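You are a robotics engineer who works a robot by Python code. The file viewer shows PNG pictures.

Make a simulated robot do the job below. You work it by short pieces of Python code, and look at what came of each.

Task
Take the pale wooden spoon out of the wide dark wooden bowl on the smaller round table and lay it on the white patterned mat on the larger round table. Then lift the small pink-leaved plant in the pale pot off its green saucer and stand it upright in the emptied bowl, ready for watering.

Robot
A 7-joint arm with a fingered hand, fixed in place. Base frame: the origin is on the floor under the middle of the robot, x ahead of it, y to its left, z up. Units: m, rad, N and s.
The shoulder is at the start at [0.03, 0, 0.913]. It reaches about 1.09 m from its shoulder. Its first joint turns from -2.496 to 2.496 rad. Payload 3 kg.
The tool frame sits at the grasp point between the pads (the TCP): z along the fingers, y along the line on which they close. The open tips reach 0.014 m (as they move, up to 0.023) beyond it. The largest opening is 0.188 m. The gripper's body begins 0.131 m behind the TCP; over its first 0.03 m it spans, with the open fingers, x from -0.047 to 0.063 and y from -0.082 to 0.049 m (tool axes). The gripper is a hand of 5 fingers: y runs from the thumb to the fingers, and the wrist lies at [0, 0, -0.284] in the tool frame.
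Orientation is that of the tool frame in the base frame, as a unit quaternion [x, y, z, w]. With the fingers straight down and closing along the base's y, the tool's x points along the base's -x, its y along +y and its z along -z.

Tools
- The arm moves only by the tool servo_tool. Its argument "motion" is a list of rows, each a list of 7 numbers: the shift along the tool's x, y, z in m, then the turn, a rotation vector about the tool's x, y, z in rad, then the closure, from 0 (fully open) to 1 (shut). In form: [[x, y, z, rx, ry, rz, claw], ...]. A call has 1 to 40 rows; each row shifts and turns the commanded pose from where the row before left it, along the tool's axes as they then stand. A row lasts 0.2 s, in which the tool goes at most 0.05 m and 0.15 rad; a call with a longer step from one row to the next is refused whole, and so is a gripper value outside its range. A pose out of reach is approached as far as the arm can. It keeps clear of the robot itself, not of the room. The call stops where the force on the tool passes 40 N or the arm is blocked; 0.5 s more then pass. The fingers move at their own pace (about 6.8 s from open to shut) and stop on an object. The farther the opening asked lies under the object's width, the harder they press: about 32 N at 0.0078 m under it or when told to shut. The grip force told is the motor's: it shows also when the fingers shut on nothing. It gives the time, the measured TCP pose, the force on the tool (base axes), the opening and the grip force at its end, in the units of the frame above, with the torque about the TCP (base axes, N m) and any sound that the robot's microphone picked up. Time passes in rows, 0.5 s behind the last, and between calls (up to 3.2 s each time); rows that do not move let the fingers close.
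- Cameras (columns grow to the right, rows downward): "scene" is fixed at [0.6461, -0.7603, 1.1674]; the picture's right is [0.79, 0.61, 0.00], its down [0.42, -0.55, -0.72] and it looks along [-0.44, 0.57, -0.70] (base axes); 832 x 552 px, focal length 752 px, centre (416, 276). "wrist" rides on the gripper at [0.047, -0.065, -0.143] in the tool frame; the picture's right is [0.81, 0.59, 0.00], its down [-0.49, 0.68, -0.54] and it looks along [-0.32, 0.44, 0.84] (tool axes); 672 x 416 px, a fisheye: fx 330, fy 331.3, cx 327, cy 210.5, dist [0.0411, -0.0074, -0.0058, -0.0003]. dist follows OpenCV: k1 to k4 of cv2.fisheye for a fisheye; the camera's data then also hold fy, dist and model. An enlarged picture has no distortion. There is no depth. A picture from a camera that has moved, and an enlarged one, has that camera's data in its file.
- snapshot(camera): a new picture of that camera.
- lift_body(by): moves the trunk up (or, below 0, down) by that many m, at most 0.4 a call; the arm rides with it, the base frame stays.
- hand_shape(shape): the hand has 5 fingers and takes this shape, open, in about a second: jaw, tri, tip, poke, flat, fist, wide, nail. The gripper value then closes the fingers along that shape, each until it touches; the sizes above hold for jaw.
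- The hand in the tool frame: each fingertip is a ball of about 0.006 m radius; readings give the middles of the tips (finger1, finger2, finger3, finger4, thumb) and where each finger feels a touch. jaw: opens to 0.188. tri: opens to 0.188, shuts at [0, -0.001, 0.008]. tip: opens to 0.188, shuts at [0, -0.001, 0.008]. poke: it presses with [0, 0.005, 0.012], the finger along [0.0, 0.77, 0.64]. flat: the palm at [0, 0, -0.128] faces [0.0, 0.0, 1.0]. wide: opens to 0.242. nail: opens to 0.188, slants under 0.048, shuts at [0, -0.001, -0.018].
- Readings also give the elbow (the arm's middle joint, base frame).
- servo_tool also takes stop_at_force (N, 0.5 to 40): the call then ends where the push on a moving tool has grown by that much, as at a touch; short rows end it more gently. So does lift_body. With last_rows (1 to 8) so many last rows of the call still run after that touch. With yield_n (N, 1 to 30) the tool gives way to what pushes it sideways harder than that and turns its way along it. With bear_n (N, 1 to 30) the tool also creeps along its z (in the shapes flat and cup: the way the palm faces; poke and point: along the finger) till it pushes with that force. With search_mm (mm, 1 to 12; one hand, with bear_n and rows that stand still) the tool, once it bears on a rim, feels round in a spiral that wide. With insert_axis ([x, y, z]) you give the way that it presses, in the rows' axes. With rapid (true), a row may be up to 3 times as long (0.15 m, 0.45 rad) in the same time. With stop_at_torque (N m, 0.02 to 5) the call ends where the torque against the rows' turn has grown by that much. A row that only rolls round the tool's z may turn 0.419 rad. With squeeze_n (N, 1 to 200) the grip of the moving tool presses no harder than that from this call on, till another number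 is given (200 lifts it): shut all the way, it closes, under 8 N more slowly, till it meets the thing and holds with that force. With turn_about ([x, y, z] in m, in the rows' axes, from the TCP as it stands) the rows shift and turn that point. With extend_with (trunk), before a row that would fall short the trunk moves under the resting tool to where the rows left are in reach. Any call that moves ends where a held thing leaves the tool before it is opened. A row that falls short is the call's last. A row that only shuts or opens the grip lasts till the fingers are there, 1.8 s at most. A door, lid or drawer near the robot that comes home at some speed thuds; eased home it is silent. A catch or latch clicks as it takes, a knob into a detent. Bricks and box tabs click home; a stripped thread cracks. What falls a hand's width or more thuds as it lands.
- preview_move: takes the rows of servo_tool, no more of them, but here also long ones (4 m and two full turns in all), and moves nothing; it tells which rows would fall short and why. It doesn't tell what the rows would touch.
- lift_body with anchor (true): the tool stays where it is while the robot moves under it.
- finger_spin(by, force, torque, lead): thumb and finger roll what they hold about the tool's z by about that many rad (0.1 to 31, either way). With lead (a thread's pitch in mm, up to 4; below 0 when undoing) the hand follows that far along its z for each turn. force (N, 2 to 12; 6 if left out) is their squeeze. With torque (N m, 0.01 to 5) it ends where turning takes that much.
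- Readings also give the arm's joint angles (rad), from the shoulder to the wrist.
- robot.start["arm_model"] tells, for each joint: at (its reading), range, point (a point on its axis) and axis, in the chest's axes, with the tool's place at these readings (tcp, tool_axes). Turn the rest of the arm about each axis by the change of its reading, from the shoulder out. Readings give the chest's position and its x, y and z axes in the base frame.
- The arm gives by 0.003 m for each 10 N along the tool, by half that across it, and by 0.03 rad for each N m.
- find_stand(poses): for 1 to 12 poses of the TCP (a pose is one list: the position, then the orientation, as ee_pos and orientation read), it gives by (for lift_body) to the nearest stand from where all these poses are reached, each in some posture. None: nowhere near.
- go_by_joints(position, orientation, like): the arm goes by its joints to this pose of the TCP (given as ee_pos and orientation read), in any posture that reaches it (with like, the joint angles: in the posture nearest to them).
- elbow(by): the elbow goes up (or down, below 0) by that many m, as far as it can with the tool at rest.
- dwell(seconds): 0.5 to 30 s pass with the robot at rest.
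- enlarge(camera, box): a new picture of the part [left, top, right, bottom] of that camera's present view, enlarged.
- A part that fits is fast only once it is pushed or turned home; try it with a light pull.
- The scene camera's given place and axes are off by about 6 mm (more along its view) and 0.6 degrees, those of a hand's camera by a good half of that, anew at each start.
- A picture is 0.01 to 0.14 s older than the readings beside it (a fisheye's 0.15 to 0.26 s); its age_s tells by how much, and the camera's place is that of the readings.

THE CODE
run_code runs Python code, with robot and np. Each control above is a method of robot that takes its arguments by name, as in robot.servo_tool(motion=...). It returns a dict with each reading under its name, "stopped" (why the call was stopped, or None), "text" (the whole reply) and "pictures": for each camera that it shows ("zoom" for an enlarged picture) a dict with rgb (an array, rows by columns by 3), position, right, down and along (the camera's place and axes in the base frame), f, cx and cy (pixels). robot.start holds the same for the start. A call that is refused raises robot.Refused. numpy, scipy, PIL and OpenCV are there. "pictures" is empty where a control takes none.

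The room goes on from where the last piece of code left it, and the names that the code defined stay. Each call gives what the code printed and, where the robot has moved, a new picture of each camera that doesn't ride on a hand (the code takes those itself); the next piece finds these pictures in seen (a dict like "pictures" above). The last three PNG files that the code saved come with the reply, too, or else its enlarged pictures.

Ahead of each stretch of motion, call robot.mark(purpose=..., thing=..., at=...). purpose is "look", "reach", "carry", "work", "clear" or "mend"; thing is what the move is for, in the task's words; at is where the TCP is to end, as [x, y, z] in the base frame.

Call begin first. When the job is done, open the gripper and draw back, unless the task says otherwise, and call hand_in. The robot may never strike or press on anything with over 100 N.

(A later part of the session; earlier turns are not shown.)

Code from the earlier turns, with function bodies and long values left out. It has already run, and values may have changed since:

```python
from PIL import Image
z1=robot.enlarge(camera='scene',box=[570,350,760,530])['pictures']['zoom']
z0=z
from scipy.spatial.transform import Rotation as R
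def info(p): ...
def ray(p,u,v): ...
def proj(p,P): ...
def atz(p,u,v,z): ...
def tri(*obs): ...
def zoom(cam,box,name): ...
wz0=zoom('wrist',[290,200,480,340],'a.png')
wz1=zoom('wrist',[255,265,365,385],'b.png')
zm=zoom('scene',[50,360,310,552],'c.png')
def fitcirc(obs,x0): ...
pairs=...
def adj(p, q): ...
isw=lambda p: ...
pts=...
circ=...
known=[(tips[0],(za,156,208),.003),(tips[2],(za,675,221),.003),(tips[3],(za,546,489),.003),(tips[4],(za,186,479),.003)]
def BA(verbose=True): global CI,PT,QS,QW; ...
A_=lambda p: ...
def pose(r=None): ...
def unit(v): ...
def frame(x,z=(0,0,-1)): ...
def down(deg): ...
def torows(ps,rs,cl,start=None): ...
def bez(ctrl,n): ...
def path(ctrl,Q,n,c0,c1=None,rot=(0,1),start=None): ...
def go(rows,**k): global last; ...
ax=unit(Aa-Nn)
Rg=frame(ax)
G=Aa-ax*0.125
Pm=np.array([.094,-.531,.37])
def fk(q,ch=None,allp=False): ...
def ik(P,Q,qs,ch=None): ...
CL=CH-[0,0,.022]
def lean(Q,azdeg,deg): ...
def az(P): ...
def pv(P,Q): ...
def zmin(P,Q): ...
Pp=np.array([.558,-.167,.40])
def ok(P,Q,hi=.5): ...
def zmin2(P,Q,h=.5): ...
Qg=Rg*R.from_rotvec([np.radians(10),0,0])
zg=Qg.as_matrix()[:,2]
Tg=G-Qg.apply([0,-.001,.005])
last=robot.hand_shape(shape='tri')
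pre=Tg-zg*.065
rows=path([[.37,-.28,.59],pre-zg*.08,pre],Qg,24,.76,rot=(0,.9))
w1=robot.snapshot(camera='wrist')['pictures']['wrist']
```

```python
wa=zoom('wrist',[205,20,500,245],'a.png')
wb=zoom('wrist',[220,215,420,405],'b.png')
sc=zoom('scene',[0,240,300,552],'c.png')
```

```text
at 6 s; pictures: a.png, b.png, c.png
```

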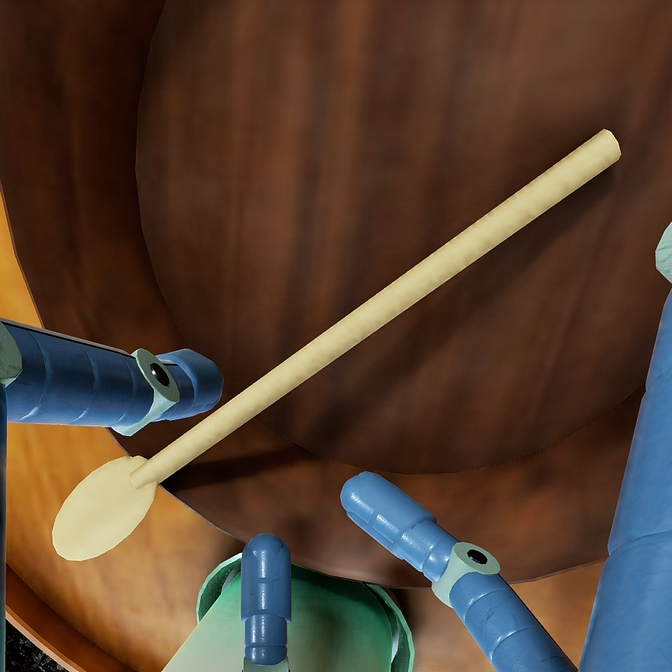

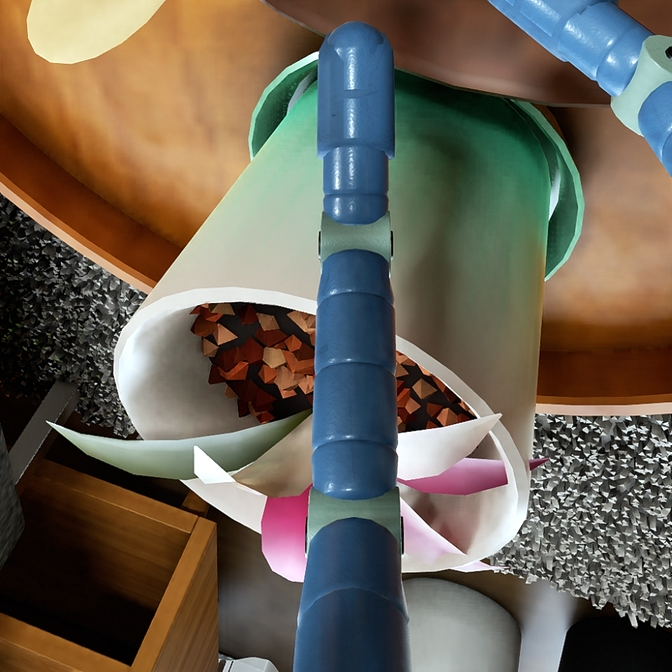

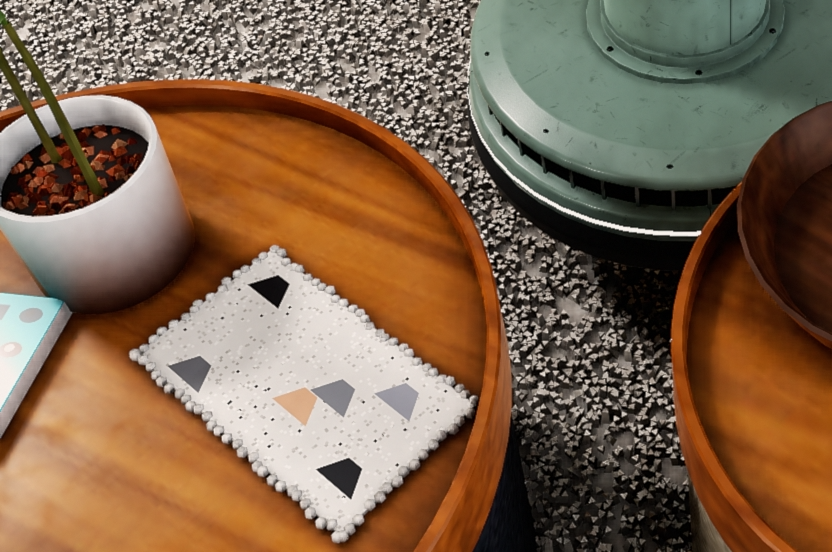

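```python
T1,Q1=pose(); tips1=T1+Q1.apply(np.array(last['fingertips']))
pts['hend'].append((wa,612,144)); pts['neck'].append((wa,133,482)); pts['headc'].append((wa,103,510)); pts['green'].append((wb,47,422))
pts['white']=[(z1,290,88),(wb,502,414)]
circ['pot'][0].append((wb,[(114,365),(135,315),(200,289),(280,291),(430,352),(490,405),(530,480),(515,540),(122,405),(225,512),(440,572)]))
circ['saucer'][0].append((wb,[(249,130),(266,89),(315,55),(540,110),(572,160),(584,215),(570,255)]))
circ['floor'][0].append((wa,[(136,160),(150,265),(310,452),(420,473),(540,455),(157,10)]))
circ['bowl'][0].append((wa,[(2,200),(40,320),(190,510),(420,587),(550,575)]))
known+= [(tips1[1],(wa,362,493),.0015),(tips1[2],(wa,266,555),.0015)]
BA()
print(proj(A_(wa),tips1[[1,2,4]]))
# handle centre line from edges
def edges(p,a,b):
    im=p['rgb'].astype(float)[...,1]; a=np.array(a,float);b=np.array(b,float);d=unit(b-a);n=np.array([-d[1],d[0]]);out=[]
    from scipy.ndimage import map_coordinates
    s=np.arange(-26,26.01,.25)
    for t in np.linspace(.08,.75,14):
        c=a+t*(b-a);xy=c+s[:,None]*n;v=map_coordinates(im,[xy[:,1],xy[:,0]],order=1);m=np.where(v>110)[0]
        out.append([*(c+n*(s[m[0]]+s[m[-1]])/2),s[m[-1]]-s[m[0]]])
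    return np.array(out)
pl=[]
for p,a,b in [(z0,(414,187),(494,414)),(wz0,(484,344),(144,361)),(wa,(612,144),(133,482))]:
    E=edges(p,a,b); D=np.array([ray(A_(p),u,v)[1] for u,v,_ in E]); n=np.linalg.svd(D)[2][-1]; o=A_(p)['position']; pl.append((n,n@o))
    print('dia',[round(E[i,2]*((PT['hend']+(PT['neck']-PT['hend'])*t-o)@p['along'])/p['f'],4) for i,t in((0,.08),(13,.75))])
for s_ in (0,.125,.19):
    X=PT['hend']-ax*s_; M=np.array([n for n,_ in pl]+[ax]); b=np.array([d for _,d in pl]+[ax@X]); Y=np.linalg.lstsq(M,b,rcond=None)[0]; print(s_,Y,M@Y-b)
    if s_==.125: G2=Y
def circ2(p,pp,z):
    X=np.array([atz(A_(p),u,v,z) for u,v in pp]); M=np.c_[2*X[:,:2],np.ones(len(X))]; c=np.linalg.lstsq(M,(X[:,:2]**2).sum(1),rcond=None)[0]; return c[:2],np.sqrt(c[2]+c[:2]@c[:2])
print('white pot base',circ2(sc,[(80,313),(130,305),(170,280),(194,240)],.358))
for z in (.46,.48,.5): print(z,circ2(sc,[(100,95),(145,108),(160,145),(130,193),(45,224),(0,213),(0,132)],z))
print('big rim',circ2(sc,[(200,80),(330,103),(430,165),(485,255),(499,360),(470,470),(430,548)],.38))
```

```text
rms 1.6087774745712737 24.654975228903307 QS [ 0.0012 -0.0008  0.0096 -0.0012 -0.0012 -0.0041] QW [ 0.0006  0.0004 -0.0016  0.0047 -0.0015  0.0027] matz 0.3539913324652115
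hend [ 0.3252 -0.0945  0.3258]
neck [ 0.453  -0.2332  0.3744]
headc [ 0.4687 -0.2466  0.3768]
mag [ 0.6285 -0.1649  0.4325]
green [ 0.5663 -0.2341  0.443 ]
mat0 [ 0.1998 -0.5915  0.3507]
mat2 [-0.0147 -0.4721  0.3564]
mat3 [ 0.1993 -0.4724  0.358 ]
white [ 0.4976 -0.1222  0.4424]
bowl [ 0.3502 -0.151   0.3616  0.1343]
floor [ 0.3508 -0.1509  0.3199  0.1048]
pot [ 0.5609 -0.1645  0.4271  0.0579]
saucer [ 0.5601 -0.1646  0.3281  0.0594]
[[361.2703 493.4474]
 [266.4904 553.0399]
 [199.65   383.8698]]
dia [np.float64(0.0097), np.float64(0.0096)]
dia [np.float64(0.0087), np.float64(0.0094)]
dia [np.float64(0.0099), np.float64(0.0099)]
0 [ 0.3256 -0.0945  0.3247] [-0.0002  0.0001 -0.0002 -0.    ]
0.125 [ 0.4083 -0.1831  0.3553] [-0.0001  0.     -0.0001 -0.    ]
0.19 [ 0.4512 -0.2292  0.3713] [-0.0001  0.     -0.0001 -0.    ]
white pot base (array([-0.1093, -0.5463]), np.float64(0.05826110874972371))
0.46 (array([-0.1103, -0.5434]), np.float64(0.061092755993709065))
0.48 (array([-0.0888, -0.5494]), np.float64(0.05935040279777381))
0.5 (array([-0.0674, -0.5554]), np.float64(0.057608049601837456))
big rim (array([-0.0154, -0.6374]), np.float64(0.28868082188024036))
at 6 s; pictures: none, as the robot has not moved
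```

```python
print(tri((A_(z1),290,88),(A_(wb),502,414)),tri((A_(z1),356,60),(A_(wb),502,414)),tri((A_(z1),290,88),(A_(wb),194,446)),tri((A_(z1),356,60),(A_(wz1),516,511)))
del pts['white'];BA()
pl=[]
for p,a,b in [(z0,(414,187),(494,414)),(wz0,(484,344),(144,361)),(wa,(612,144),(133,482))]:
    E=edges(p,a,b); D=np.array([ray(A_(p),u,v)[1] for u,v,_ in E]); n=np.linalg.svd(D)[2][-1]; o=A_(p)['position']; pl.append((n,n@o))
L=[]
for s_ in (0,.125,.19):
    X=PT['hend']-ax*s_; M=np.array([n for n,_ in pl]+[ax]); b=np.array([d for _,d in pl]+[ax@X]); Y=np.linalg.lstsq(M,b,rcond=None)[0]; print(s_,Y,M@Y-b);L.append(Y)
```

```text
(array([ 0.499 , -0.1306,  0.4326]), [0.0131, 0.0131]) (array([ 0.5109, -0.1202,  0.4353]), [0.0004, 0.0004]) (array([ 0.503 , -0.1773,  0.4688]), [0.0005, 0.0005]) (array([ 0.5114, -0.1213,  0.4368]), [0.0002, 0.0002])
rms 0.4379360403936506 1.9015399832331044 QS [ 0.0015 -0.0009  0.009  -0.0014 -0.0017 -0.0037] QW [ 0.0007  0.0005 -0.0022  0.0055 -0.002   0.0025] matz 0.3539247332156811
hend [ 0.325  -0.0944  0.3253]
neck [ 0.453  -0.2335  0.3743]
headc [ 0.4687 -0.2469  0.3767]
mag [ 0.6286 -0.1651  0.4325]
green [ 0.5664 -0.2343  0.4431]
mat0 [ 0.1996 -0.592   0.3507]
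mat2 [-0.0154 -0.4724  0.356 ]
mat3 [ 0.1991 -0.4728  0.3579]
bowl [ 0.3501 -0.1513  0.3616  0.1343]
floor [ 0.3507 -0.1512  0.3197  0.1049]
pot [ 0.561  -0.1647  0.4271  0.0579]
saucer [ 0.5601 -0.1647  0.3279  0.0595]
0 [ 0.3253 -0.0944  0.3244] [-0.0003  0.0001 -0.0002 -0.    ]
0.125 [ 0.4079 -0.183   0.3551] [-0.0002  0.0001 -0.0001 -0.    ]
0.19 [ 0.4509 -0.2291  0.3711] [-0.0001  0.     -0.0001 -0.    ]
at 6 s; pictures: none, as the robot has not moved
```

```python
ax=unit(L[0]-L[2]);G=L[1]-ax*.003;Rg=frame(ax);Qg=Rg*R.from_rotvec([np.radians(11),0,0])
Tg=G-Qg.apply([0,-.001,.006])
robot.mark(purpose='reach',thing='pale wooden spoon',at=[float(a) for a in Tg])
rows=path([Tg],Qg,9,.83)
print(robot.preview_move(motion=rows)['text'])
go(rows)
T,Q=pose();print(Tg,'handle in tool',Q.inv().apply(np.array(L)-T))
wc=zoom('wrist',[250,100,450,280],'a.png'); sd=zoom('scene',[470,320,630,480],'b.png')
```

```text
every row is in reach
fingertips at the last pose, as now bent (base frame): [[0.287, -0.109, 0.352], [0.416, -0.158, 0.346], [0.439, -0.182, 0.355], [0.467, -0.301, 0.418], [0.388, -0.203, 0.359]]
time: 8.2
ee_pos: [0.4085, -0.1814, 0.3591]
orientation: [0.404, 0.902, -0.135, 0.075]
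wrist_force: [-1.4, 0.1, -0.5]
torque: [0.02, 0.0, -0.04]
finger_gap: 0.0327
finger_force: 0.0
shape: tri
fingertips: [[0.1376, -0.0454, -0.0176], [0.0128, 0.0183, 0.0066], [-0.0129, 0.0183, 0.0076], [-0.1362, -0.0441, -0.0165], [0.0004, -0.0227, 0.0069]]
joint angles: [0.007, 0.635, 0.124, 0.297, 1.379, -0.072, -2.349]
elbow: [0.3926, -0.0584, 0.8663]
joints allow a turn about the tool's z of: [5.934, -0.524]
trunk travel left (down, up): [-0.022, 0.468]
chest position: [0.0007, 0.0003, 0.9991]
chest axes: [[1.0, 0.0, 0.0], [0.0, 1.0, 0.0], [0.0, 0.0, 1.0]]
[ 0.4105 -0.1827  0.3614] handle in tool [[ 0.1252 -0.0005  0.0045]
 [ 0.0002 -0.0008  0.0043]
 [-0.0648 -0.0009  0.0042]]
at 8 s; pictures: scene, a.png, b.png
```

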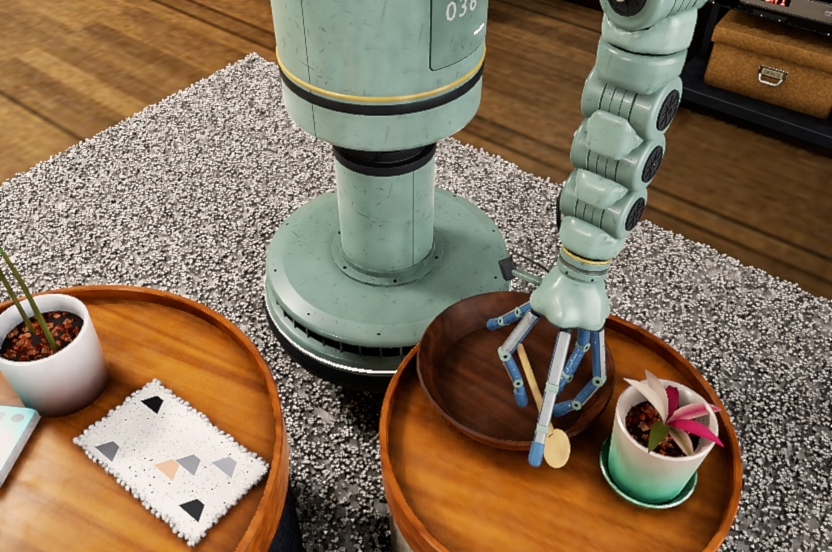

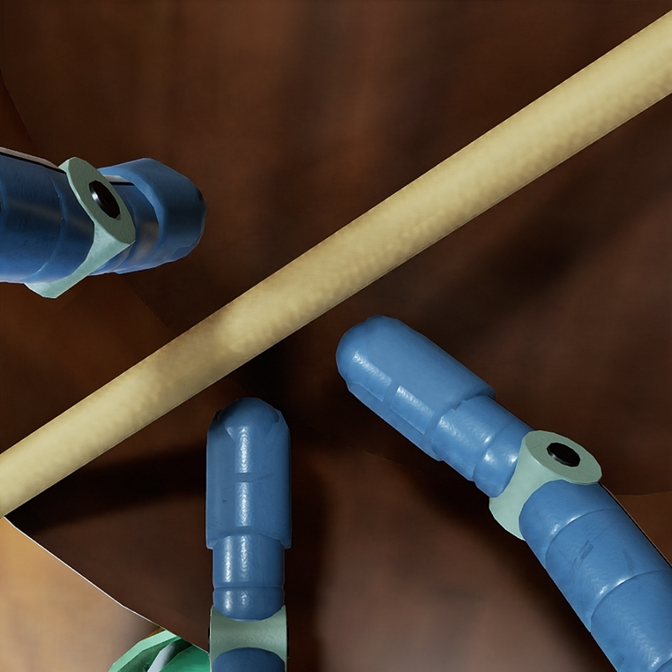

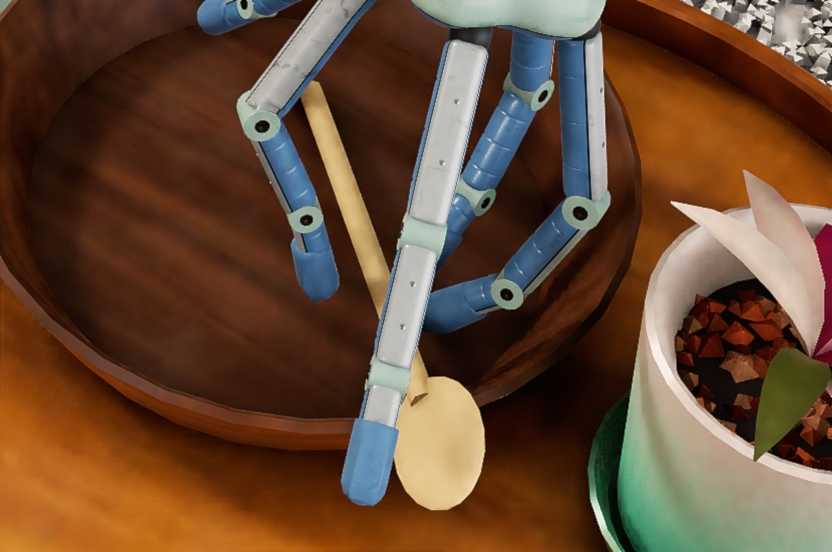

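```python
print(proj(A_(wc),L), 0.0099*wc['f']/((np.array(L)-A_(wc)['position'])@wc['along']))
go([[0,0,-.001,0,0,0,1.0],[0,0,0,0,0,0,1.0],[0,0,0,0,0,0,1.0],[0,0,0,0,0,0,1.0],[0,0,0,0,0,0,1.0]],squeeze_n=9)
wc=zoom('wrist',[200,50,520,330],'a.png'); sd=zoom('scene',[470,320,630,480],'b.png')
```

```text
[[1073.5186 -210.2898]
 [ 264.6645  314.7989]
 [ -22.3227  501.1041]] [79.2019 60.5569 53.9524]
time: 10.7
ee_pos: [0.4108, -0.1821, 0.3612]
orientation: [0.404, 0.902, -0.135, 0.075]
wrist_force: [0.5, -0.4, -0.2]
mean force: [-0.16, 0.1, 0.07]
torque: [-0.07, -0.01, 0.0]
finger_gap: 0.0093
finger_force: 8.5
shape: tri
fingertips: [[0.1058, -0.0344, 0.0034], [0.0072, 0.009, 0.0082], [-0.0076, 0.0095, 0.0069], [-0.1134, -0.0372, 0.0], [0.0004, -0.0076, 0.0076]]
touch: [-, [0.0067, 0.0048, 0.0052], [-0.0063, 0.0048, 0.0061], -, [0.0003, -0.0037, 0.0062]]
joint angles: [0.002, 0.634, 0.127, 0.298, 1.367, -0.072, -2.34]
elbow: [0.3939, -0.0622, 0.8663]
joints allow a turn about the tool's z of: [5.934, -0.524]
trunk travel left (down, up): [-0.022, 0.468]
chest position: [0.0007, 0.0003, 0.9991]
chest axes: [[1.0, 0.0, 0.0], [0.0, 1.0, 0.0], [0.0, 0.0, 1.0]]
at 11 s; pictures: scene, a.png, b.png
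```

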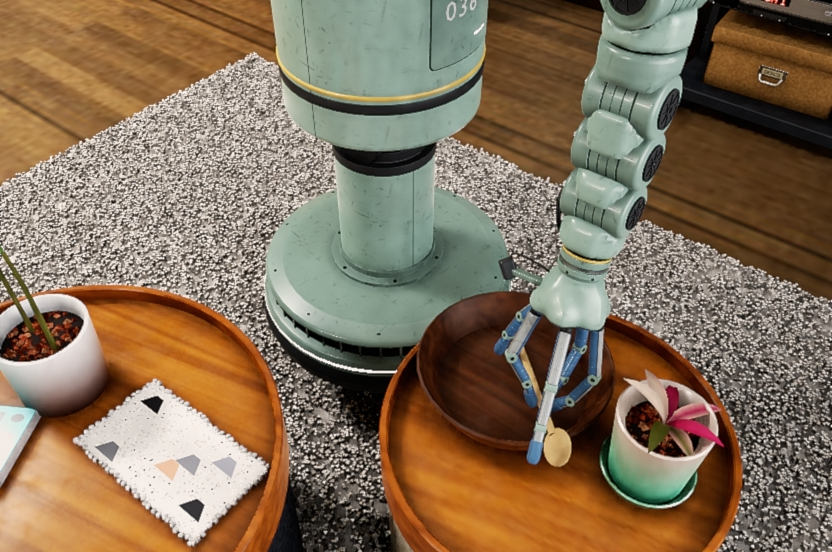

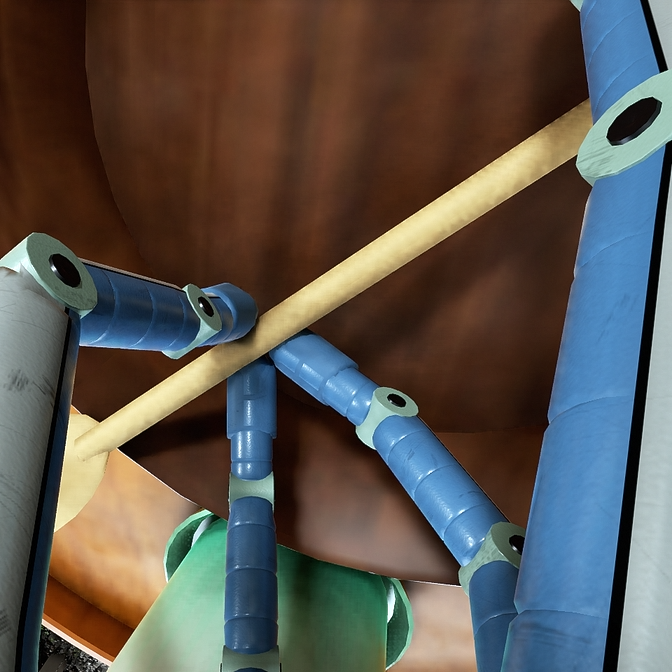

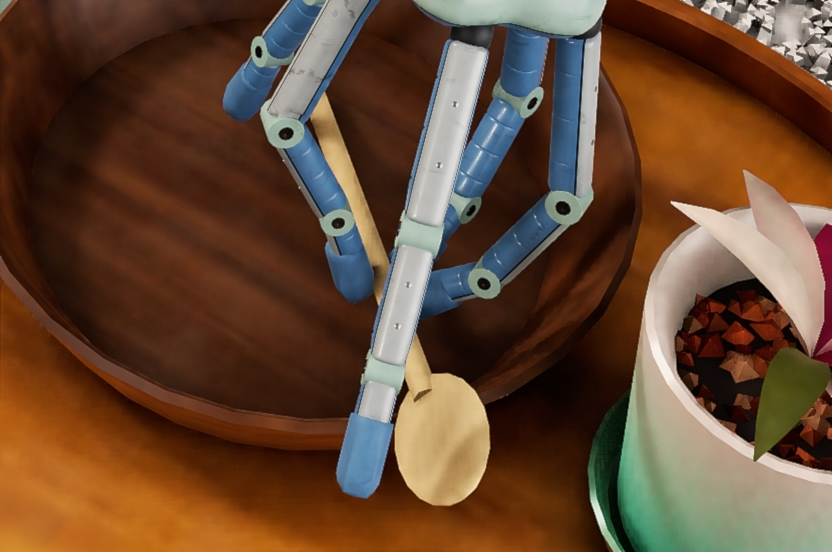

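```python
Qm=down(153)*R.from_rotvec([np.radians(14),0,0]); Tm=np.array([.104,-.531,.368]); hov=Tm+[0,0,.05]
T,Q=pose()
rows=path([T+[0,0,.13],T+[-.01,-.02,.17],[.30,-.45,.50],hov+[0.01,0,.085],hov],Qm,28,1.0,rot=(.1,.88))
print(np.abs(np.array(rows)).max(0))
for dz in (0,-.004,-.008):
  for roll in (14,17,20):
    Q2=down(153)*R.from_rotvec([np.radians(roll),0,0])
    print(dz,roll,robot.preview_move(motion=rows+torows([Tm+[0,0,dz]],[Q2],[1],(hov,Qm)))['text'][:130])
print(bez([T,T+[0,0,.13],T+[-.01,-.02,.17],[.30,-.45,.50],hov+[0.01,0,.085],hov],28)[0][::2])
```

```text
[0.0098 0.0307 0.0172 0.0008 0.0112 0.0267 1.    ]
0 14 would fall short: row 16, 17, 18, 19, 20, 21, 22 (row 16: joint 7 at its end (1 is at the shoulder); short by 0.012 m and 0.017 ra
0 17 would fall short: row 16, 17, 18, 19, 20, 21, 22 (row 16: joint 7 at its end (1 is at the shoulder); short by 0.012 m and 0.017 ra
0 20 would fall short: row 16, 17, 18, 19, 20, 21, 22 (row 16: joint 7 at its end (1 is at the shoulder); short by 0.012 m and 0.017 ra
-0.004 14 would fall short: row 16, 17, 18, 19, 20, 21, 22, 23, 24, 25, 26, 27, 28, 29 (row 16: joint 7 at its end (1 is at the shoulder); s
-0.004 17 would fall short: row 16, 17, 18, 19, 20, 21, 22, 23, 24, 25, 26, 27, 28, 29 (row 16: joint 7 at its end (1 is at the shoulder); s
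-0.004 20 would fall short: row 16, 17, 18, 19, 20, 21, 22, 23, 24, 25, 26, 27, 28, 29 (row 16: joint 7 at its end (1 is at the shoulder); s
-0.008 14 would fall short: row 16, 17, 18, 19, 20, 21, 22, 23, 24, 25, 26, 27, 28, 29 (row 16: joint 7 at its end (1 is at the shoulder); s
-0.008 17 would fall short: row 16, 17, 18, 19, 20, 21, 22, 23, 24, 25, 26, 27, 28, 29 (row 16: joint 7 at its end (1 is at the shoulder); s
-0.008 20 would fall short: row 16, 17, 18, 19, 20, 21, 22, 23, 24, 25, 26, 27, 28, 29 (row 16: joint 7 at its end (1 is at the shoulder); s
[[ 0.4108 -0.1821  0.3634]
 [ 0.4107 -0.1823  0.3801]
 [ 0.4096 -0.1848  0.4108]
 [ 0.4034 -0.1977  0.4504]
 [ 0.3849 -0.2327  0.4822]
 [ 0.3562 -0.2806  0.497 ]
 [ 0.3215 -0.3315  0.5018]
 [ 0.2828 -0.3812  0.5008]
 [ 0.2417 -0.4271  0.4956]
 [ 0.2004 -0.4667  0.4869]
 [ 0.1616 -0.4981  0.4743]
 [ 0.1294 -0.5193  0.457 ]
 [ 0.1097 -0.5292  0.4357]
 [ 0.1043 -0.531   0.4202]]
at 11 s; pictures: scene
```

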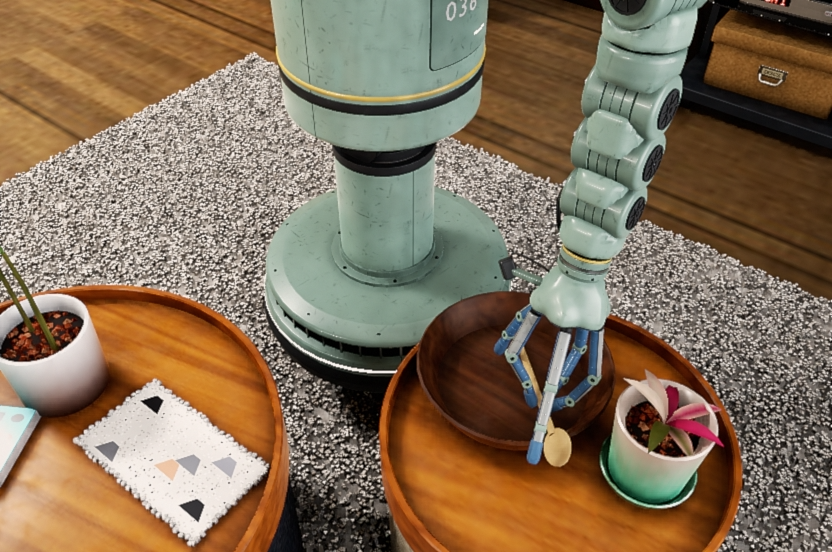

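```python
ctrl=[T,T+[0,0,.13],T+[-.01,-.02,.17],[.30,-.45,.50],hov+[0.01,0,.085],hov]
ps,e=bez(ctrl,28)
def ss(e,a,b):
    u=np.clip((e-a)/(b-a),0,1);return u*u*(3-2*u)
def split(Q):
    z=Q.apply([0,0,1]); axs=np.cross([0,0,-1],z); v=unit(axs)*np.arccos(-z[2]) if np.linalg.norm(axs)>1e-6 else np.zeros(3)
    x=(R.from_rotvec(-v)*Q).apply([1,0,0]); return v,np.degrees(np.arctan2(x[1],x[0]))%360
v0,y0=split(Q);v1,y1=split(Qm)
def sim(ps,rs,q):
    out=[]
    for P,Qq in zip(ps,rs):
        q,er=ik(P+[0,0,.02],Qq,q,CL);out.append(np.r_[q,er])
    return np.array(out)
print(fk(np.array(last['joint angles']))[0],T)
var={}
for nm,(a0,a1,ya) in {'A':((0.05,.45),(.6,1),(.1,.9)),'B':((0.05,.45),(.6,1),(.5,.95)),'C':((.1,.9),(.1,.9),(.6,1)),'D':((.05,.6),(.3,.95),(.4,.95)),'E':((.1,.5),(.05,.5),(.4,.95)),'F':((.05,.35),(.4,.95),(.3,.9))}.items():
    rs=[R.from_rotvec(v0*(1-a)+v1*b)*down(y0+(y1-y0)*c) for a,b,c in zip(ss(e,*a0),ss(e,*a1),ss(e,*ya))]
    rows=torows(ps,rs,[1.]*28);var[nm]=rows
    print(nm,robot.preview_move(motion=rows+torows([Tm],[Qm],[1],(hov,Qm)))['text'][:170].split('\n')[0])
    S=sim(ps,rs,np.array(last['joint angles']));print(S[:,6].min(),S[-1])
```

```text
[ 0.4112 -0.0966  0.4071] [ 0.4108 -0.1821  0.3612]
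A would fall short: row 11, 12, 13 (row 11: joint 7 at its end (1 is at the shoulder); short by 0.028 m and 0.052 rad; no clear posture reaches the last pose from here; it 
-3.001969998280131 [ 0.9765  0.619   0.2623  0.1325  0.0186  0.1949 -2.5825  0.    ]
B would fall short: row 11, 12, 13, 15 (row 11: joint 7 at its end (1 is at the shoulder); short by 0.026 m and 0.052 rad; no clear posture reaches the last pose from here;
-3.0019699980863708 [ 0.9676  0.6208  0.2674  0.1297  0.0275  0.1976 -2.5891  0.    ]
C would fall short: row 18, 19, 20, 21 (row 18: joint 7 at its end (1 is at the shoulder); short by 0.031 m and 0.052 rad; no clear posture reaches the last pose from here;
-3.0019699999999396 [ 0.8844  0.6416  0.3114  0.0981  0.1101  0.2277 -2.634   0.    ]
D would fall short: row 12, 13, 14, 15, 20, 22 (row 12: joint 7 at its end (1 is at the shoulder); short by 0.008 m and 0.017 rad; no clear posture reaches the last pose fr
-3.0019699996503837 [ 0.9022  0.6363  0.3026  0.1059  0.0922  0.2203 -2.6272  0.    ]
E would fall short: row 13, 14, 17, 20 (row 13: joint 7 at its end (1 is at the shoulder); short by 0.029 m and 0.017 rad; no clear posture reaches the last pose from here;
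-3.0019699999999983 [ 0.8981  0.6375  0.3047  0.1042  0.0963  0.222  -2.6289  0.    ]
F would fall short: row 10, 11, 15, 22 (row 10: joint 7 at its end (1 is at the shoulder); short by 0.029 m and 0.07 rad; no clear posture reaches the last pose from here; 
-3.0019699999834226 [ 0.9025  0.6362  0.3025  0.106   0.092   0.2202 -2.6271  0.    ]
at 11 s; pictures: scene
```

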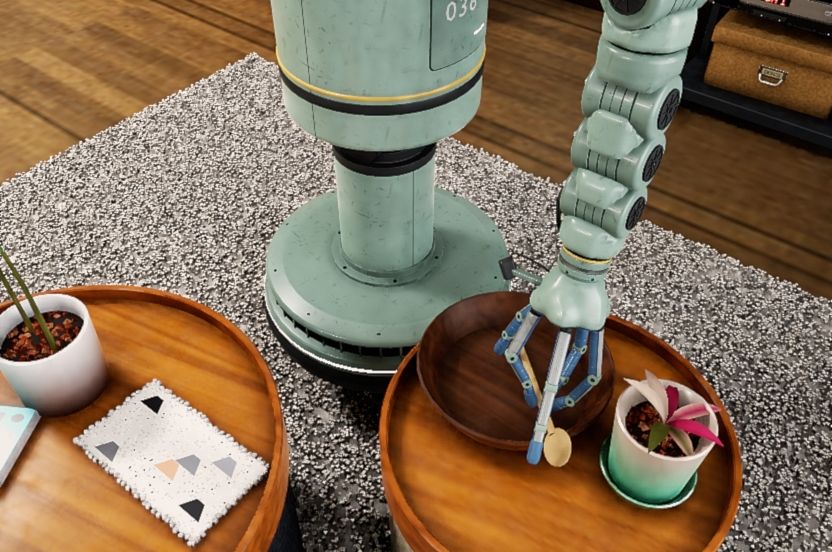

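```python
def fs(P,Q): return robot.find_stand(poses=[list(map(float,P))+list(map(float,Q.as_quat()))])['by']
def zs(P,Q):
    lo,hi=.34,.42
    for _ in range(6):
        m=(lo+hi)/2
        if fs([P[0],P[1],m],Q) is not None: hi=m
        else: lo=m
    return round(hi,4)
for yaw in (153,160):
  for roll in (14,18,22):
    Q2=down(yaw)*R.from_rotvec([np.radians(roll),0,0]); print(yaw,roll,[zs([.102,y],Q2) for y in (-.531,-.523)])
```

```text
153 14 [0.3725, 0.3688]
153 18 [0.37, 0.3662]
153 22 [0.37, 0.3675]
160 14 [0.37, 0.365]
160 18 [0.3675, 0.3625]
160 22 [0.3662, 0.3625]
at 11 s; pictures: scene
```

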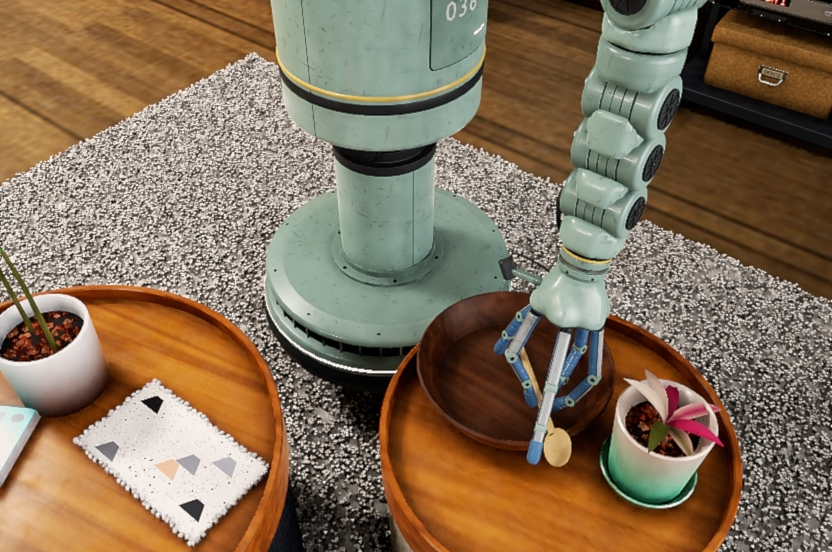

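```python
Qm=down(155)*R.from_rotvec([np.radians(13),0,0]); Tm=np.array([.103,-.528,.37]); hov=Tm+[0,0,.055]
print([fs([.102,-.531,z],Qm) for z in (.368,.372,.374,.38,.39,.40)])
ctrl=[T,T+[0,0,.14],T+[-.01,-.02,.18],[.30,-.45,.51],hov+[0.01,0,.085],hov]
ps,e=bez(ctrl,30);v1,y1=split(Qm)
print(v0,v1)
import time;t0=time.time()
def mk(out,ccw,e1):
    a=np.radians(-28);rad=np.array([np.cos(a),np.sin(a),0]);tan=np.array([-np.sin(a),np.cos(a),0])
    d=np.radians(out)*rad+np.radians(ccw)*tan; vm=np.cross([0,0,-1],d)
    rs=[R.from_rotvec(v0+(vm-v0)*a+(v1-vm)*b)*down(y0+(y1-y0)*c) for a,b,c in zip(ss(e,.03,e1),ss(e,e1,.97),ss(e,.2,.95))]
    return torows(ps,rs,[1.]*30)
for out in (0,6,12,18):
  for ccw in (-4,2,8,14):
    rows=mk(out,ccw,.35)
    t=robot.preview_move(motion=rows+[[0,0,0,0,0,-.15,1]]*8)['text']
    print(out,ccw,t[:120].split('\n')[0])
print(time.time()-t0)
```

```text
[None, None, 0.0, 0.0, 0.0, 0.0]
[-0.3089 -0.0266 -0.    ] [-0.2056  0.0959  0.    ]
0 -4 would fall short: row 10, 11, 12, 21, 25 (row 10: joint 7 at its end (1 is at the shoulder); short by 0.013 m and 0.017 
0 2 would fall short: row 10, 11, 12, 25, 27, 31 (row 10: joint 7 at its end (1 is at the shoulder); short by 0.018 m and 0.
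0 8 every row is in reach
0 14 every row is in reach
6 -4 every row is in reach
6 2 every row is in reach
6 8 every row is in reach
6 14 every row is in reach
12 -4 every row is in reach
12 2 every row is in reach
12 8 every row is in reach
12 14 would fall short: row 20, 21, 22, 23, 24, 25, 26, 27, 28, 31 (row 20: joint 5 at its end (1 is at the shoulder); short b
18 -4 every row is in reach
18 2 every row is in reach
18 8 would fall short: row 20, 21, 22, 23, 24, 25, 26, 27, 28 (row 20: joint 5 at its end (1 is at the shoulder); short by 0.
18 14 would fall short: row 21, 22, 23, 24, 25, 26, 27, 29 (row 21: joint 5 at its end (1 is at the shoulder); short by 0.026 
7.127739429473877
at 11 s; pictures: scene
```

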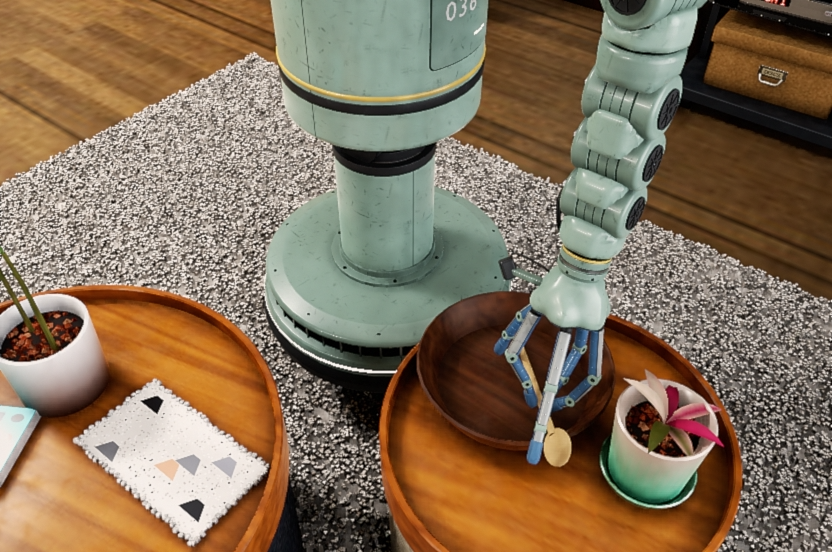

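```python
Qp=lean(down(170),-17,8);Tp=np.array([.561,-.165,.40])
for out,ccw in [(0,5),(0,8),(0,14),(3,-4),(3,0),(3,4),(3,8),(6,-8),(6,-4),(6,2),(6,8),(12,-4)]:
    rows=mk(out,ccw,.35)
    t=robot.preview_move(motion=rows+[[0,0,0,0,0,-.3,1]]*9)['text']
    t2=robot.preview_move(motion=rows+torows([Tm+[0,0,.006],hov+[0,0,.08],Tp+[0,0,.11],Tp],[Qm,Qm,Qp,Qp],[1]*4,(hov,Qm)))['text']
    print(out,ccw,t[:90].split('\n')[0],'||',t2[:90].split('\n')[0])
```

```text
0 5 would fall short: row 10, 11, 12, 13, 14, 15, 16, 17, 18, 35, 36, 37, 38, 39 (row 10: the  || would fall short: row 10, 11, 12, 13, 14, 15, 16, 17, 18 (row 10: the arm can't take that 
0 8 would fall short: row 35, 36, 37, 38, 39 (row 35: joint 7 at its end (1 is at the shoulder || every row is in reach
0 14 would fall short: row 35, 36, 37, 38, 39 (row 35: joint 7 at its end (1 is at the shoulder || every row is in reach
3 -4 would fall short: row 12, 13, 14, 15, 16, 17, 18, 19, 20, 21, 22, 23, 24, 25, 26, 27, 28,  || would fall short: row 12, 13, 14, 15, 16, 17, 18, 19, 20, 21, 22, 23, 24, 25, 26, 27, 28, 
3 0 would fall short: row 35, 36, 37, 38, 39 (row 35: joint 7 at its end (1 is at the shoulder || every row is in reach
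3 4 would fall short: row 35, 36, 37, 38, 39 (row 35: joint 7 at its end (1 is at the shoulder || every row is in reach
3 8 would fall short: row 35, 36, 37, 38, 39 (row 35: joint 7 at its end (1 is at the shoulder || every row is in reach
6 -8 would fall short: row 18, 19, 20, 21, 22, 23, 24, 25, 26, 27, 28, 29, 30, 31, 32, 33, 34,  || would fall short: row 18, 19, 20, 21, 22, 23, 24, 25, 26, 27, 28, 29, 30, 31, 32, 33, 34 (
6 -4 would fall short: row 35, 36, 37, 38, 39 (row 35: joint 7 at its end (1 is at the shoulder || every row is in reach
6 2 would fall short: row 35, 36, 37, 38, 39 (row 35: joint 7 at its end (1 is at the shoulder || every row is in reach
6 8 would fall short: row 35, 36, 37, 38, 39 (row 35: joint 7 at its end (1 is at the shoulder || every row is in reach
12 -4 would fall short: row 35, 36, 37, 38, 39 (row 35: joint 7 at its end (1 is at the shoulder || every row is in reach
at 11 s; pictures: scene
```

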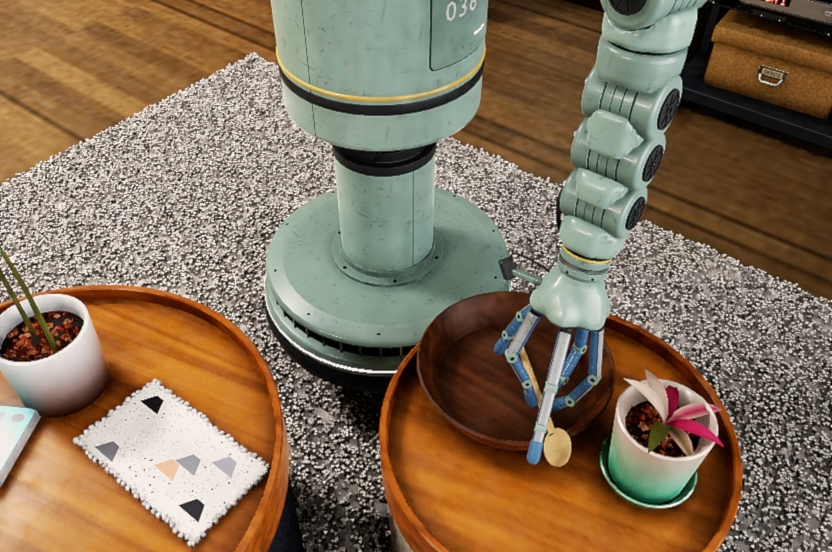

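```python
rows=mk(6,5,.35)
chk=[robot.preview_move(motion=mk(a,b,.35))['text'].startswith('every') for a,b in[(6,5),(5,5),(7,5),(6,4),(6,6)]]
print(chk,np.abs(np.array(rows)).max(0))
if all(chk):
    robot.mark(purpose='carry',thing='pale wooden spoon',at=[float(a) for a in Tm])
    go(rows)
    w2=robot.snapshot(camera='wrist')['pictures']['wrist']
    Image.fromarray(w2['rgb']).resize((1344,832),Image.LANCZOS).save('a.png')
    se=zoom('scene',[20,300,320,552],'b.png')
```

```text
[True, True, True, True, True] [0.01   0.0298 0.0175 0.0572 0.0341 0.0415 1.    ]
time: 17.2
ee_pos: [0.1024, -0.527, 0.4287]
orientation: [0.215, 0.97, -0.111, -0.026]
wrist_force: [-0.6, 0.4, -0.7]
torque: [0.0, 0.02, 0.01]
finger_gap: 0.0
finger_force: 8.7
shape: tri
fingertips: [[0.1261, -0.0408, -0.0069], [0.0036, 0.0054, 0.0082], [-0.0042, 0.0058, 0.008], [-0.1312, -0.0431, -0.0123], [0.0002, -0.0012, 0.0069]]
joint angles: [1.669, 0.592, -0.222, 0.241, -0.782, 0.119, -1.648]
elbow: [0.0987, -0.3952, 0.9241]
joints allow a turn about the tool's z of: [5.934, -1.396]
trunk travel left (down, up): [-0.022, 0.468]
chest position: [0.0007, 0.0003, 0.9993]
chest axes: [[1.0, 0.0, 0.0], [0.0, 1.0, 0.0], [0.0, 0.0, 1.0]]
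at 17 s; pictures: scene, a.png, b.png
```

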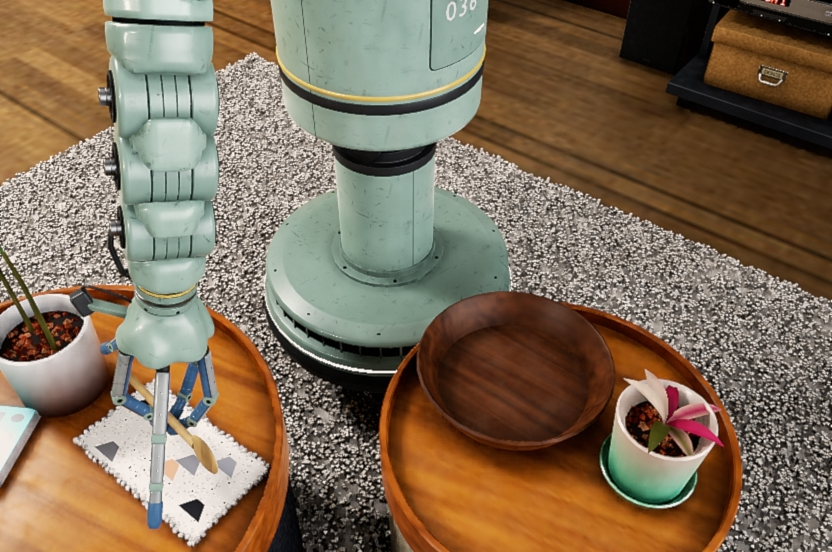

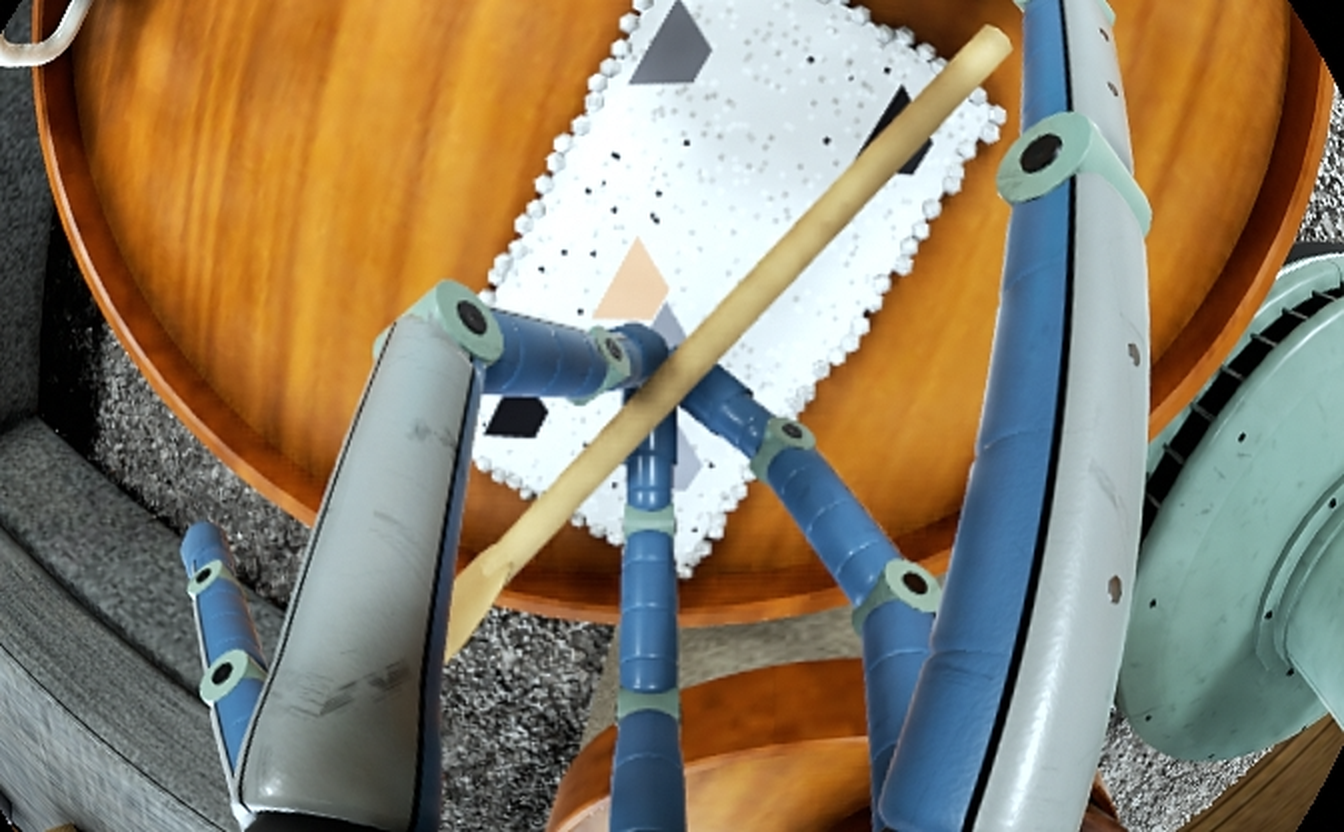

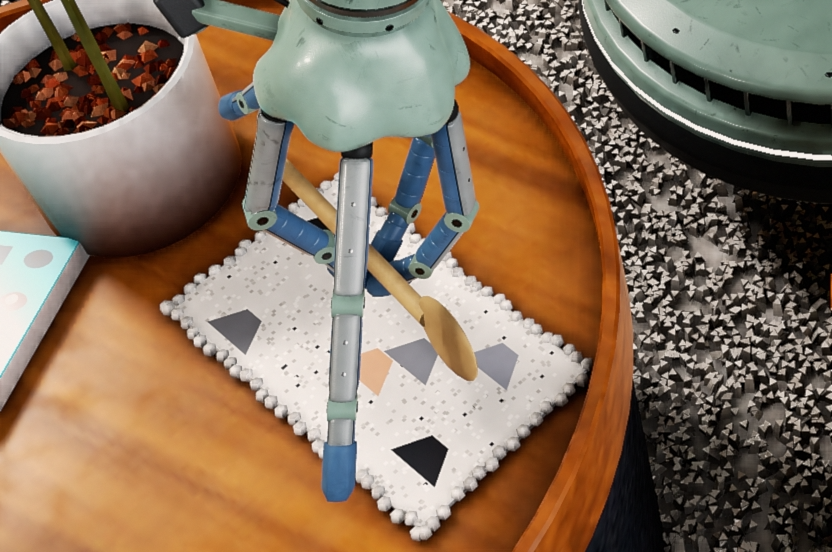

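```python
T,Q=pose()
wd=zoom('wrist',[200,0,530,340],'a.png'); sf=zoom('scene',[100,360,240,490],'b.png')
print(info(wd))
```

```text
{'position': array([ 0.048 , -0.5364,  0.5822]), 'right': array([-0.4911,  0.8611, -0.1313]), 'down': array([0.7792, 0.5017, 0.3757]), 'along': array([ 0.3894,  0.082 , -0.9174]), 'f': 514.2, 'cx': 245.7, 'cy': 432.0, 'age_s': 0.211}
at 17 s; pictures: a.png, b.png
```

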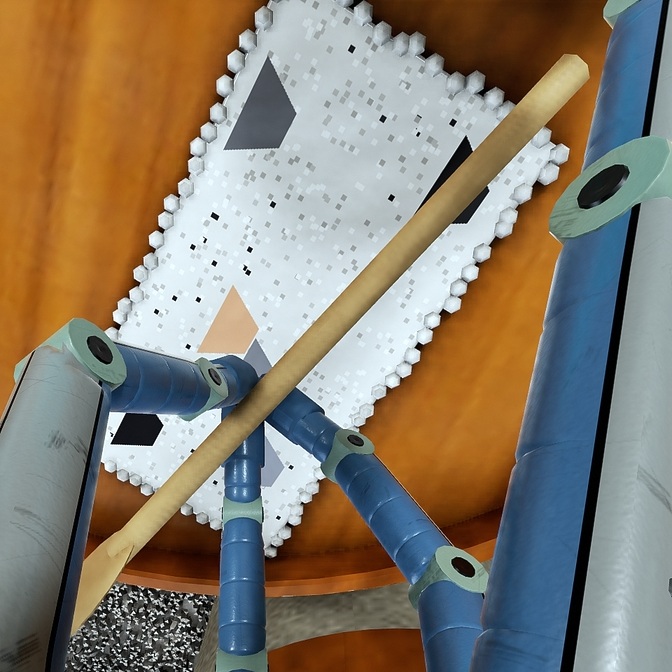

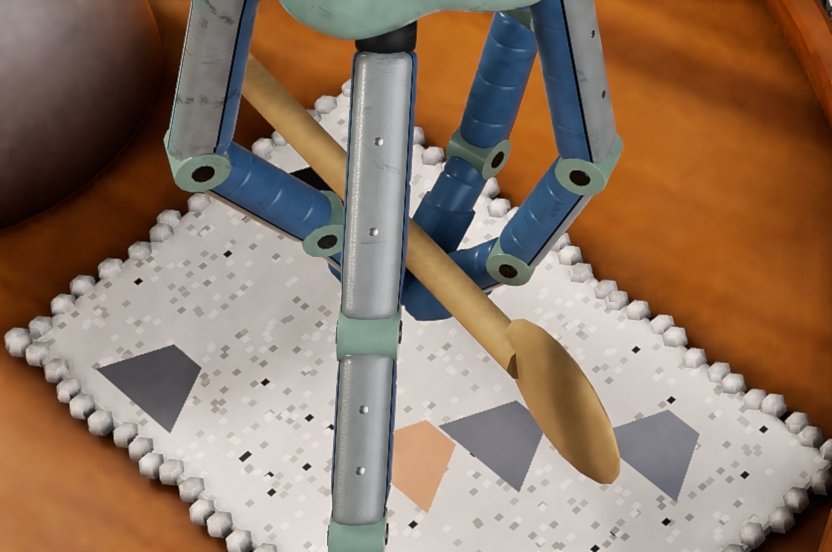

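```python
for k,uv in {'mat6':(233,285),'mat7':(198,352),'mat8':(268,55),'mat9':(223,150),'mat10':(467,135),'mat5':(110,444),'mat2':(559,153),'mat3':(271,552)}.items(): pts[k].append((wd,*uv))
BA()
def plane(p,a,b):
    o,d1=ray(A_(p),*a);_,d2=ray(A_(p),*b);n=unit(np.cross(d1,d2));return n,n@o
n,d=plane(sf,(255,82),(512,345))
def hit(p,uv,n,d):
    o,r_=ray(A_(p),*uv);return o+r_*(d-n@o)/(n@r_)
He=hit(wd,(577,66),n,d);Ne=hit(wd,(125,543),n,d)
n2,d2=plane(wd,(577,66),(125,543));Tip=hit(sf,(611,483),n2,d2)
print(He,Ne,Tip,np.linalg.norm(He-Ne),np.linalg.norm(He-Tip)); print(Q.inv().apply(np.array([He,Ne,Tip])-T))
dd=He-Ne;print(np.degrees(np.arctan2(dd[1],dd[0])),np.degrees(np.arcsin(unit(dd)[2])))
for a,b in pairs[:4]: print(atz(A_(zm),*a,.354))
```

```text
rms 0.44391179613576404 2.482122816222107 QS [ 0.0019 -0.0011  0.0076 -0.0009 -0.0026 -0.0039] QW [ 0.0007  0.0005 -0.0032  0.0055 -0.0015  0.0022] matz 0.35475295813595104
hend [ 0.3244 -0.094   0.3256]
neck [ 0.4527 -0.2333  0.3747]
headc [ 0.4685 -0.2468  0.3771]
mag [ 0.6285 -0.1648  0.4329]
green [ 0.5663 -0.2341  0.4435]
mat0 [ 0.1991 -0.5924  0.351 ]
mat2 [-0.0177 -0.4722  0.3545]
mat3 [ 0.197  -0.4711  0.3542]
bowl [ 0.3497 -0.151   0.3619  0.1345]
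floor [ 0.3502 -0.1509  0.3201  0.105 ]
pot [ 0.5608 -0.1645  0.4276  0.058 ]
saucer [ 0.56   -0.1644  0.3282  0.0596]
[-0.0667 -0.471   0.289 ] [ 0.1322 -0.5379  0.4821] [ 0.2966 -0.5857  0.5893] 0.2851887419257216 0.48507966343158415
[[ 0.1765  0.0115  0.1412]
 [-0.0315 -0.0095 -0.0527]
 [-0.2004 -0.0083 -0.1635]]
161.4079209773192 -42.61184839096274
[ 0.2003 -0.5936  0.354 ]
[-0.0213 -0.5924  0.354 ]
[-0.0182 -0.4719  0.354 ]
[ 0.1965 -0.4705  0.354 ]
at 17 s; pictures: none, as the robot has not moved
```

```python
Ne,er=tri((A_(wd),122,546),(A_(sf),520,356));print(Ne,er)
o,r_=ray(A_(wd),577,66);b=r_@(o-Ne);c=(o-Ne)@(o-Ne)-.194**2
for sg in(1,):
    He=o+r_*(-b+sg*np.sqrt(b*b-c));dd=He-Ne
    print(He,Q.inv().apply(np.array([He,Ne])-T),np.degrees(np.arctan2(dd[1],dd[0])),np.degrees(np.arcsin(unit(dd)[2])))
    print('expected widths',.0099*wd['f']/((np.array([He,Ne])-o)@wd['along']),proj(A_(sf),[He,(He+Ne)/2,Ne-unit(dd)*.05]), Ne-unit(dd)*.05)
```

```text
[ 0.1633 -0.5363  0.4478] [0.0028, 0.0028]
[-0.0219 -0.4966  0.4059] [[ 0.1255 -0.0191  0.0282]
 [-0.0591  0.0125 -0.0227]] 167.8942551696619 -12.483998151655907
expected widths [36.1045 29.7029] [[237.2104  29.1472]
 [363.9233 183.6114]
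 [596.162  466.7124]] [ 0.211  -0.5465  0.4586]
at 17 s; pictures: none, as the robot has not moved
```

```python
Qm2=R.from_rotvec([0,0,np.radians(-9)])*Qm; Tm=np.array([.099,-.534,.370])
robot.mark(purpose='carry',thing='pale wooden spoon',at=[float(a) for a in Tm])
last=robot.lift_body(by=-0.02,stop_at_force=6);print(last['text'])
rows=path([Tm+[0,0,.004]],Qm2,14,1.0,rot=(0,.7))
t=robot.preview_move(motion=rows+torows([Tm-[0,0,.008]],[Qm2],[1],(Tm+[0,0,.004],Qm2)))['text'];print(t)
if t.startswith('every'):
    go(rows,stop_at_force=4)
wd2=zoom('wrist',[200,0,530,340],'a.png'); sf2=zoom('scene',[60,370,290,552],'b.png')
```

```text
time: 18.9
ee_pos: [0.104, -0.5271, 0.4086]
orientation: [0.215, 0.97, -0.111, -0.025]
wrist_force: [0.1, 0.0, 0.3]
torque: [-0.01, -0.01, 0.02]
finger_gap: 0.0
finger_force: 9.1
shape: tri
fingertips: [[0.1157, -0.0382, 0.0], [0.0036, 0.0054, 0.0082], [-0.0042, 0.0058, 0.008], [-0.1104, -0.0356, 0.0025], [0.0002, -0.0012, 0.0069]]
joint angles: [1.698, 0.597, -0.239, 0.234, -0.787, 0.124, -1.642]
elbow: [0.0972, -0.3913, 0.9063]
trunk travel left (down, up): [-0.002, 0.488]
chest position: [-0.0013, 0.0004, 0.9803]
chest axes: [[1.0, 0.0, 0.0], [0.0, 1.0, 0.0], [0.0, 0.0, 1.0]]
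every row is in reach
fingertips at the last pose, as now bent (base frame): [[-0.019, -0.5, 0.371], [0.097, -0.529, 0.353], [0.103, -0.534, 0.353], [0.17, -0.626, 0.367], [0.096, -0.537, 0.355]]
time: 22.0
ee_pos: [0.0981, -0.5348, 0.3753]
orientation: [0.292, 0.949, -0.11, -0.035]
wrist_force: [0.7, 0.7, 0.0]
torque: [-0.01, 0.02, -0.01]
finger_gap: 0.0
finger_force: 9.8
shape: tri
fingertips: [[0.1157, -0.0382, 0.0], [0.0036, 0.0054, 0.0082], [-0.0042, 0.0058, 0.008], [-0.1104, -0.0356, 0.0025], [0.0002, -0.0012, 0.0069]]
joint angles: [1.571, 0.642, -0.145, 0.182, -0.689, 0.148, -1.66]
elbow: [0.1045, -0.3896, 0.8653]
joints allow a turn about the tool's z of: [5.236, -1.396]
trunk travel left (down, up): [-0.002, 0.488]
chest position: [0.0003, -0.0001, 0.9786]
chest axes: [[1.0, 0.0, 0.0], [0.0, 1.0, 0.0], [0.0, 0.0, 1.0]]
at 22 s; pictures: scene, a.png, b.png
```

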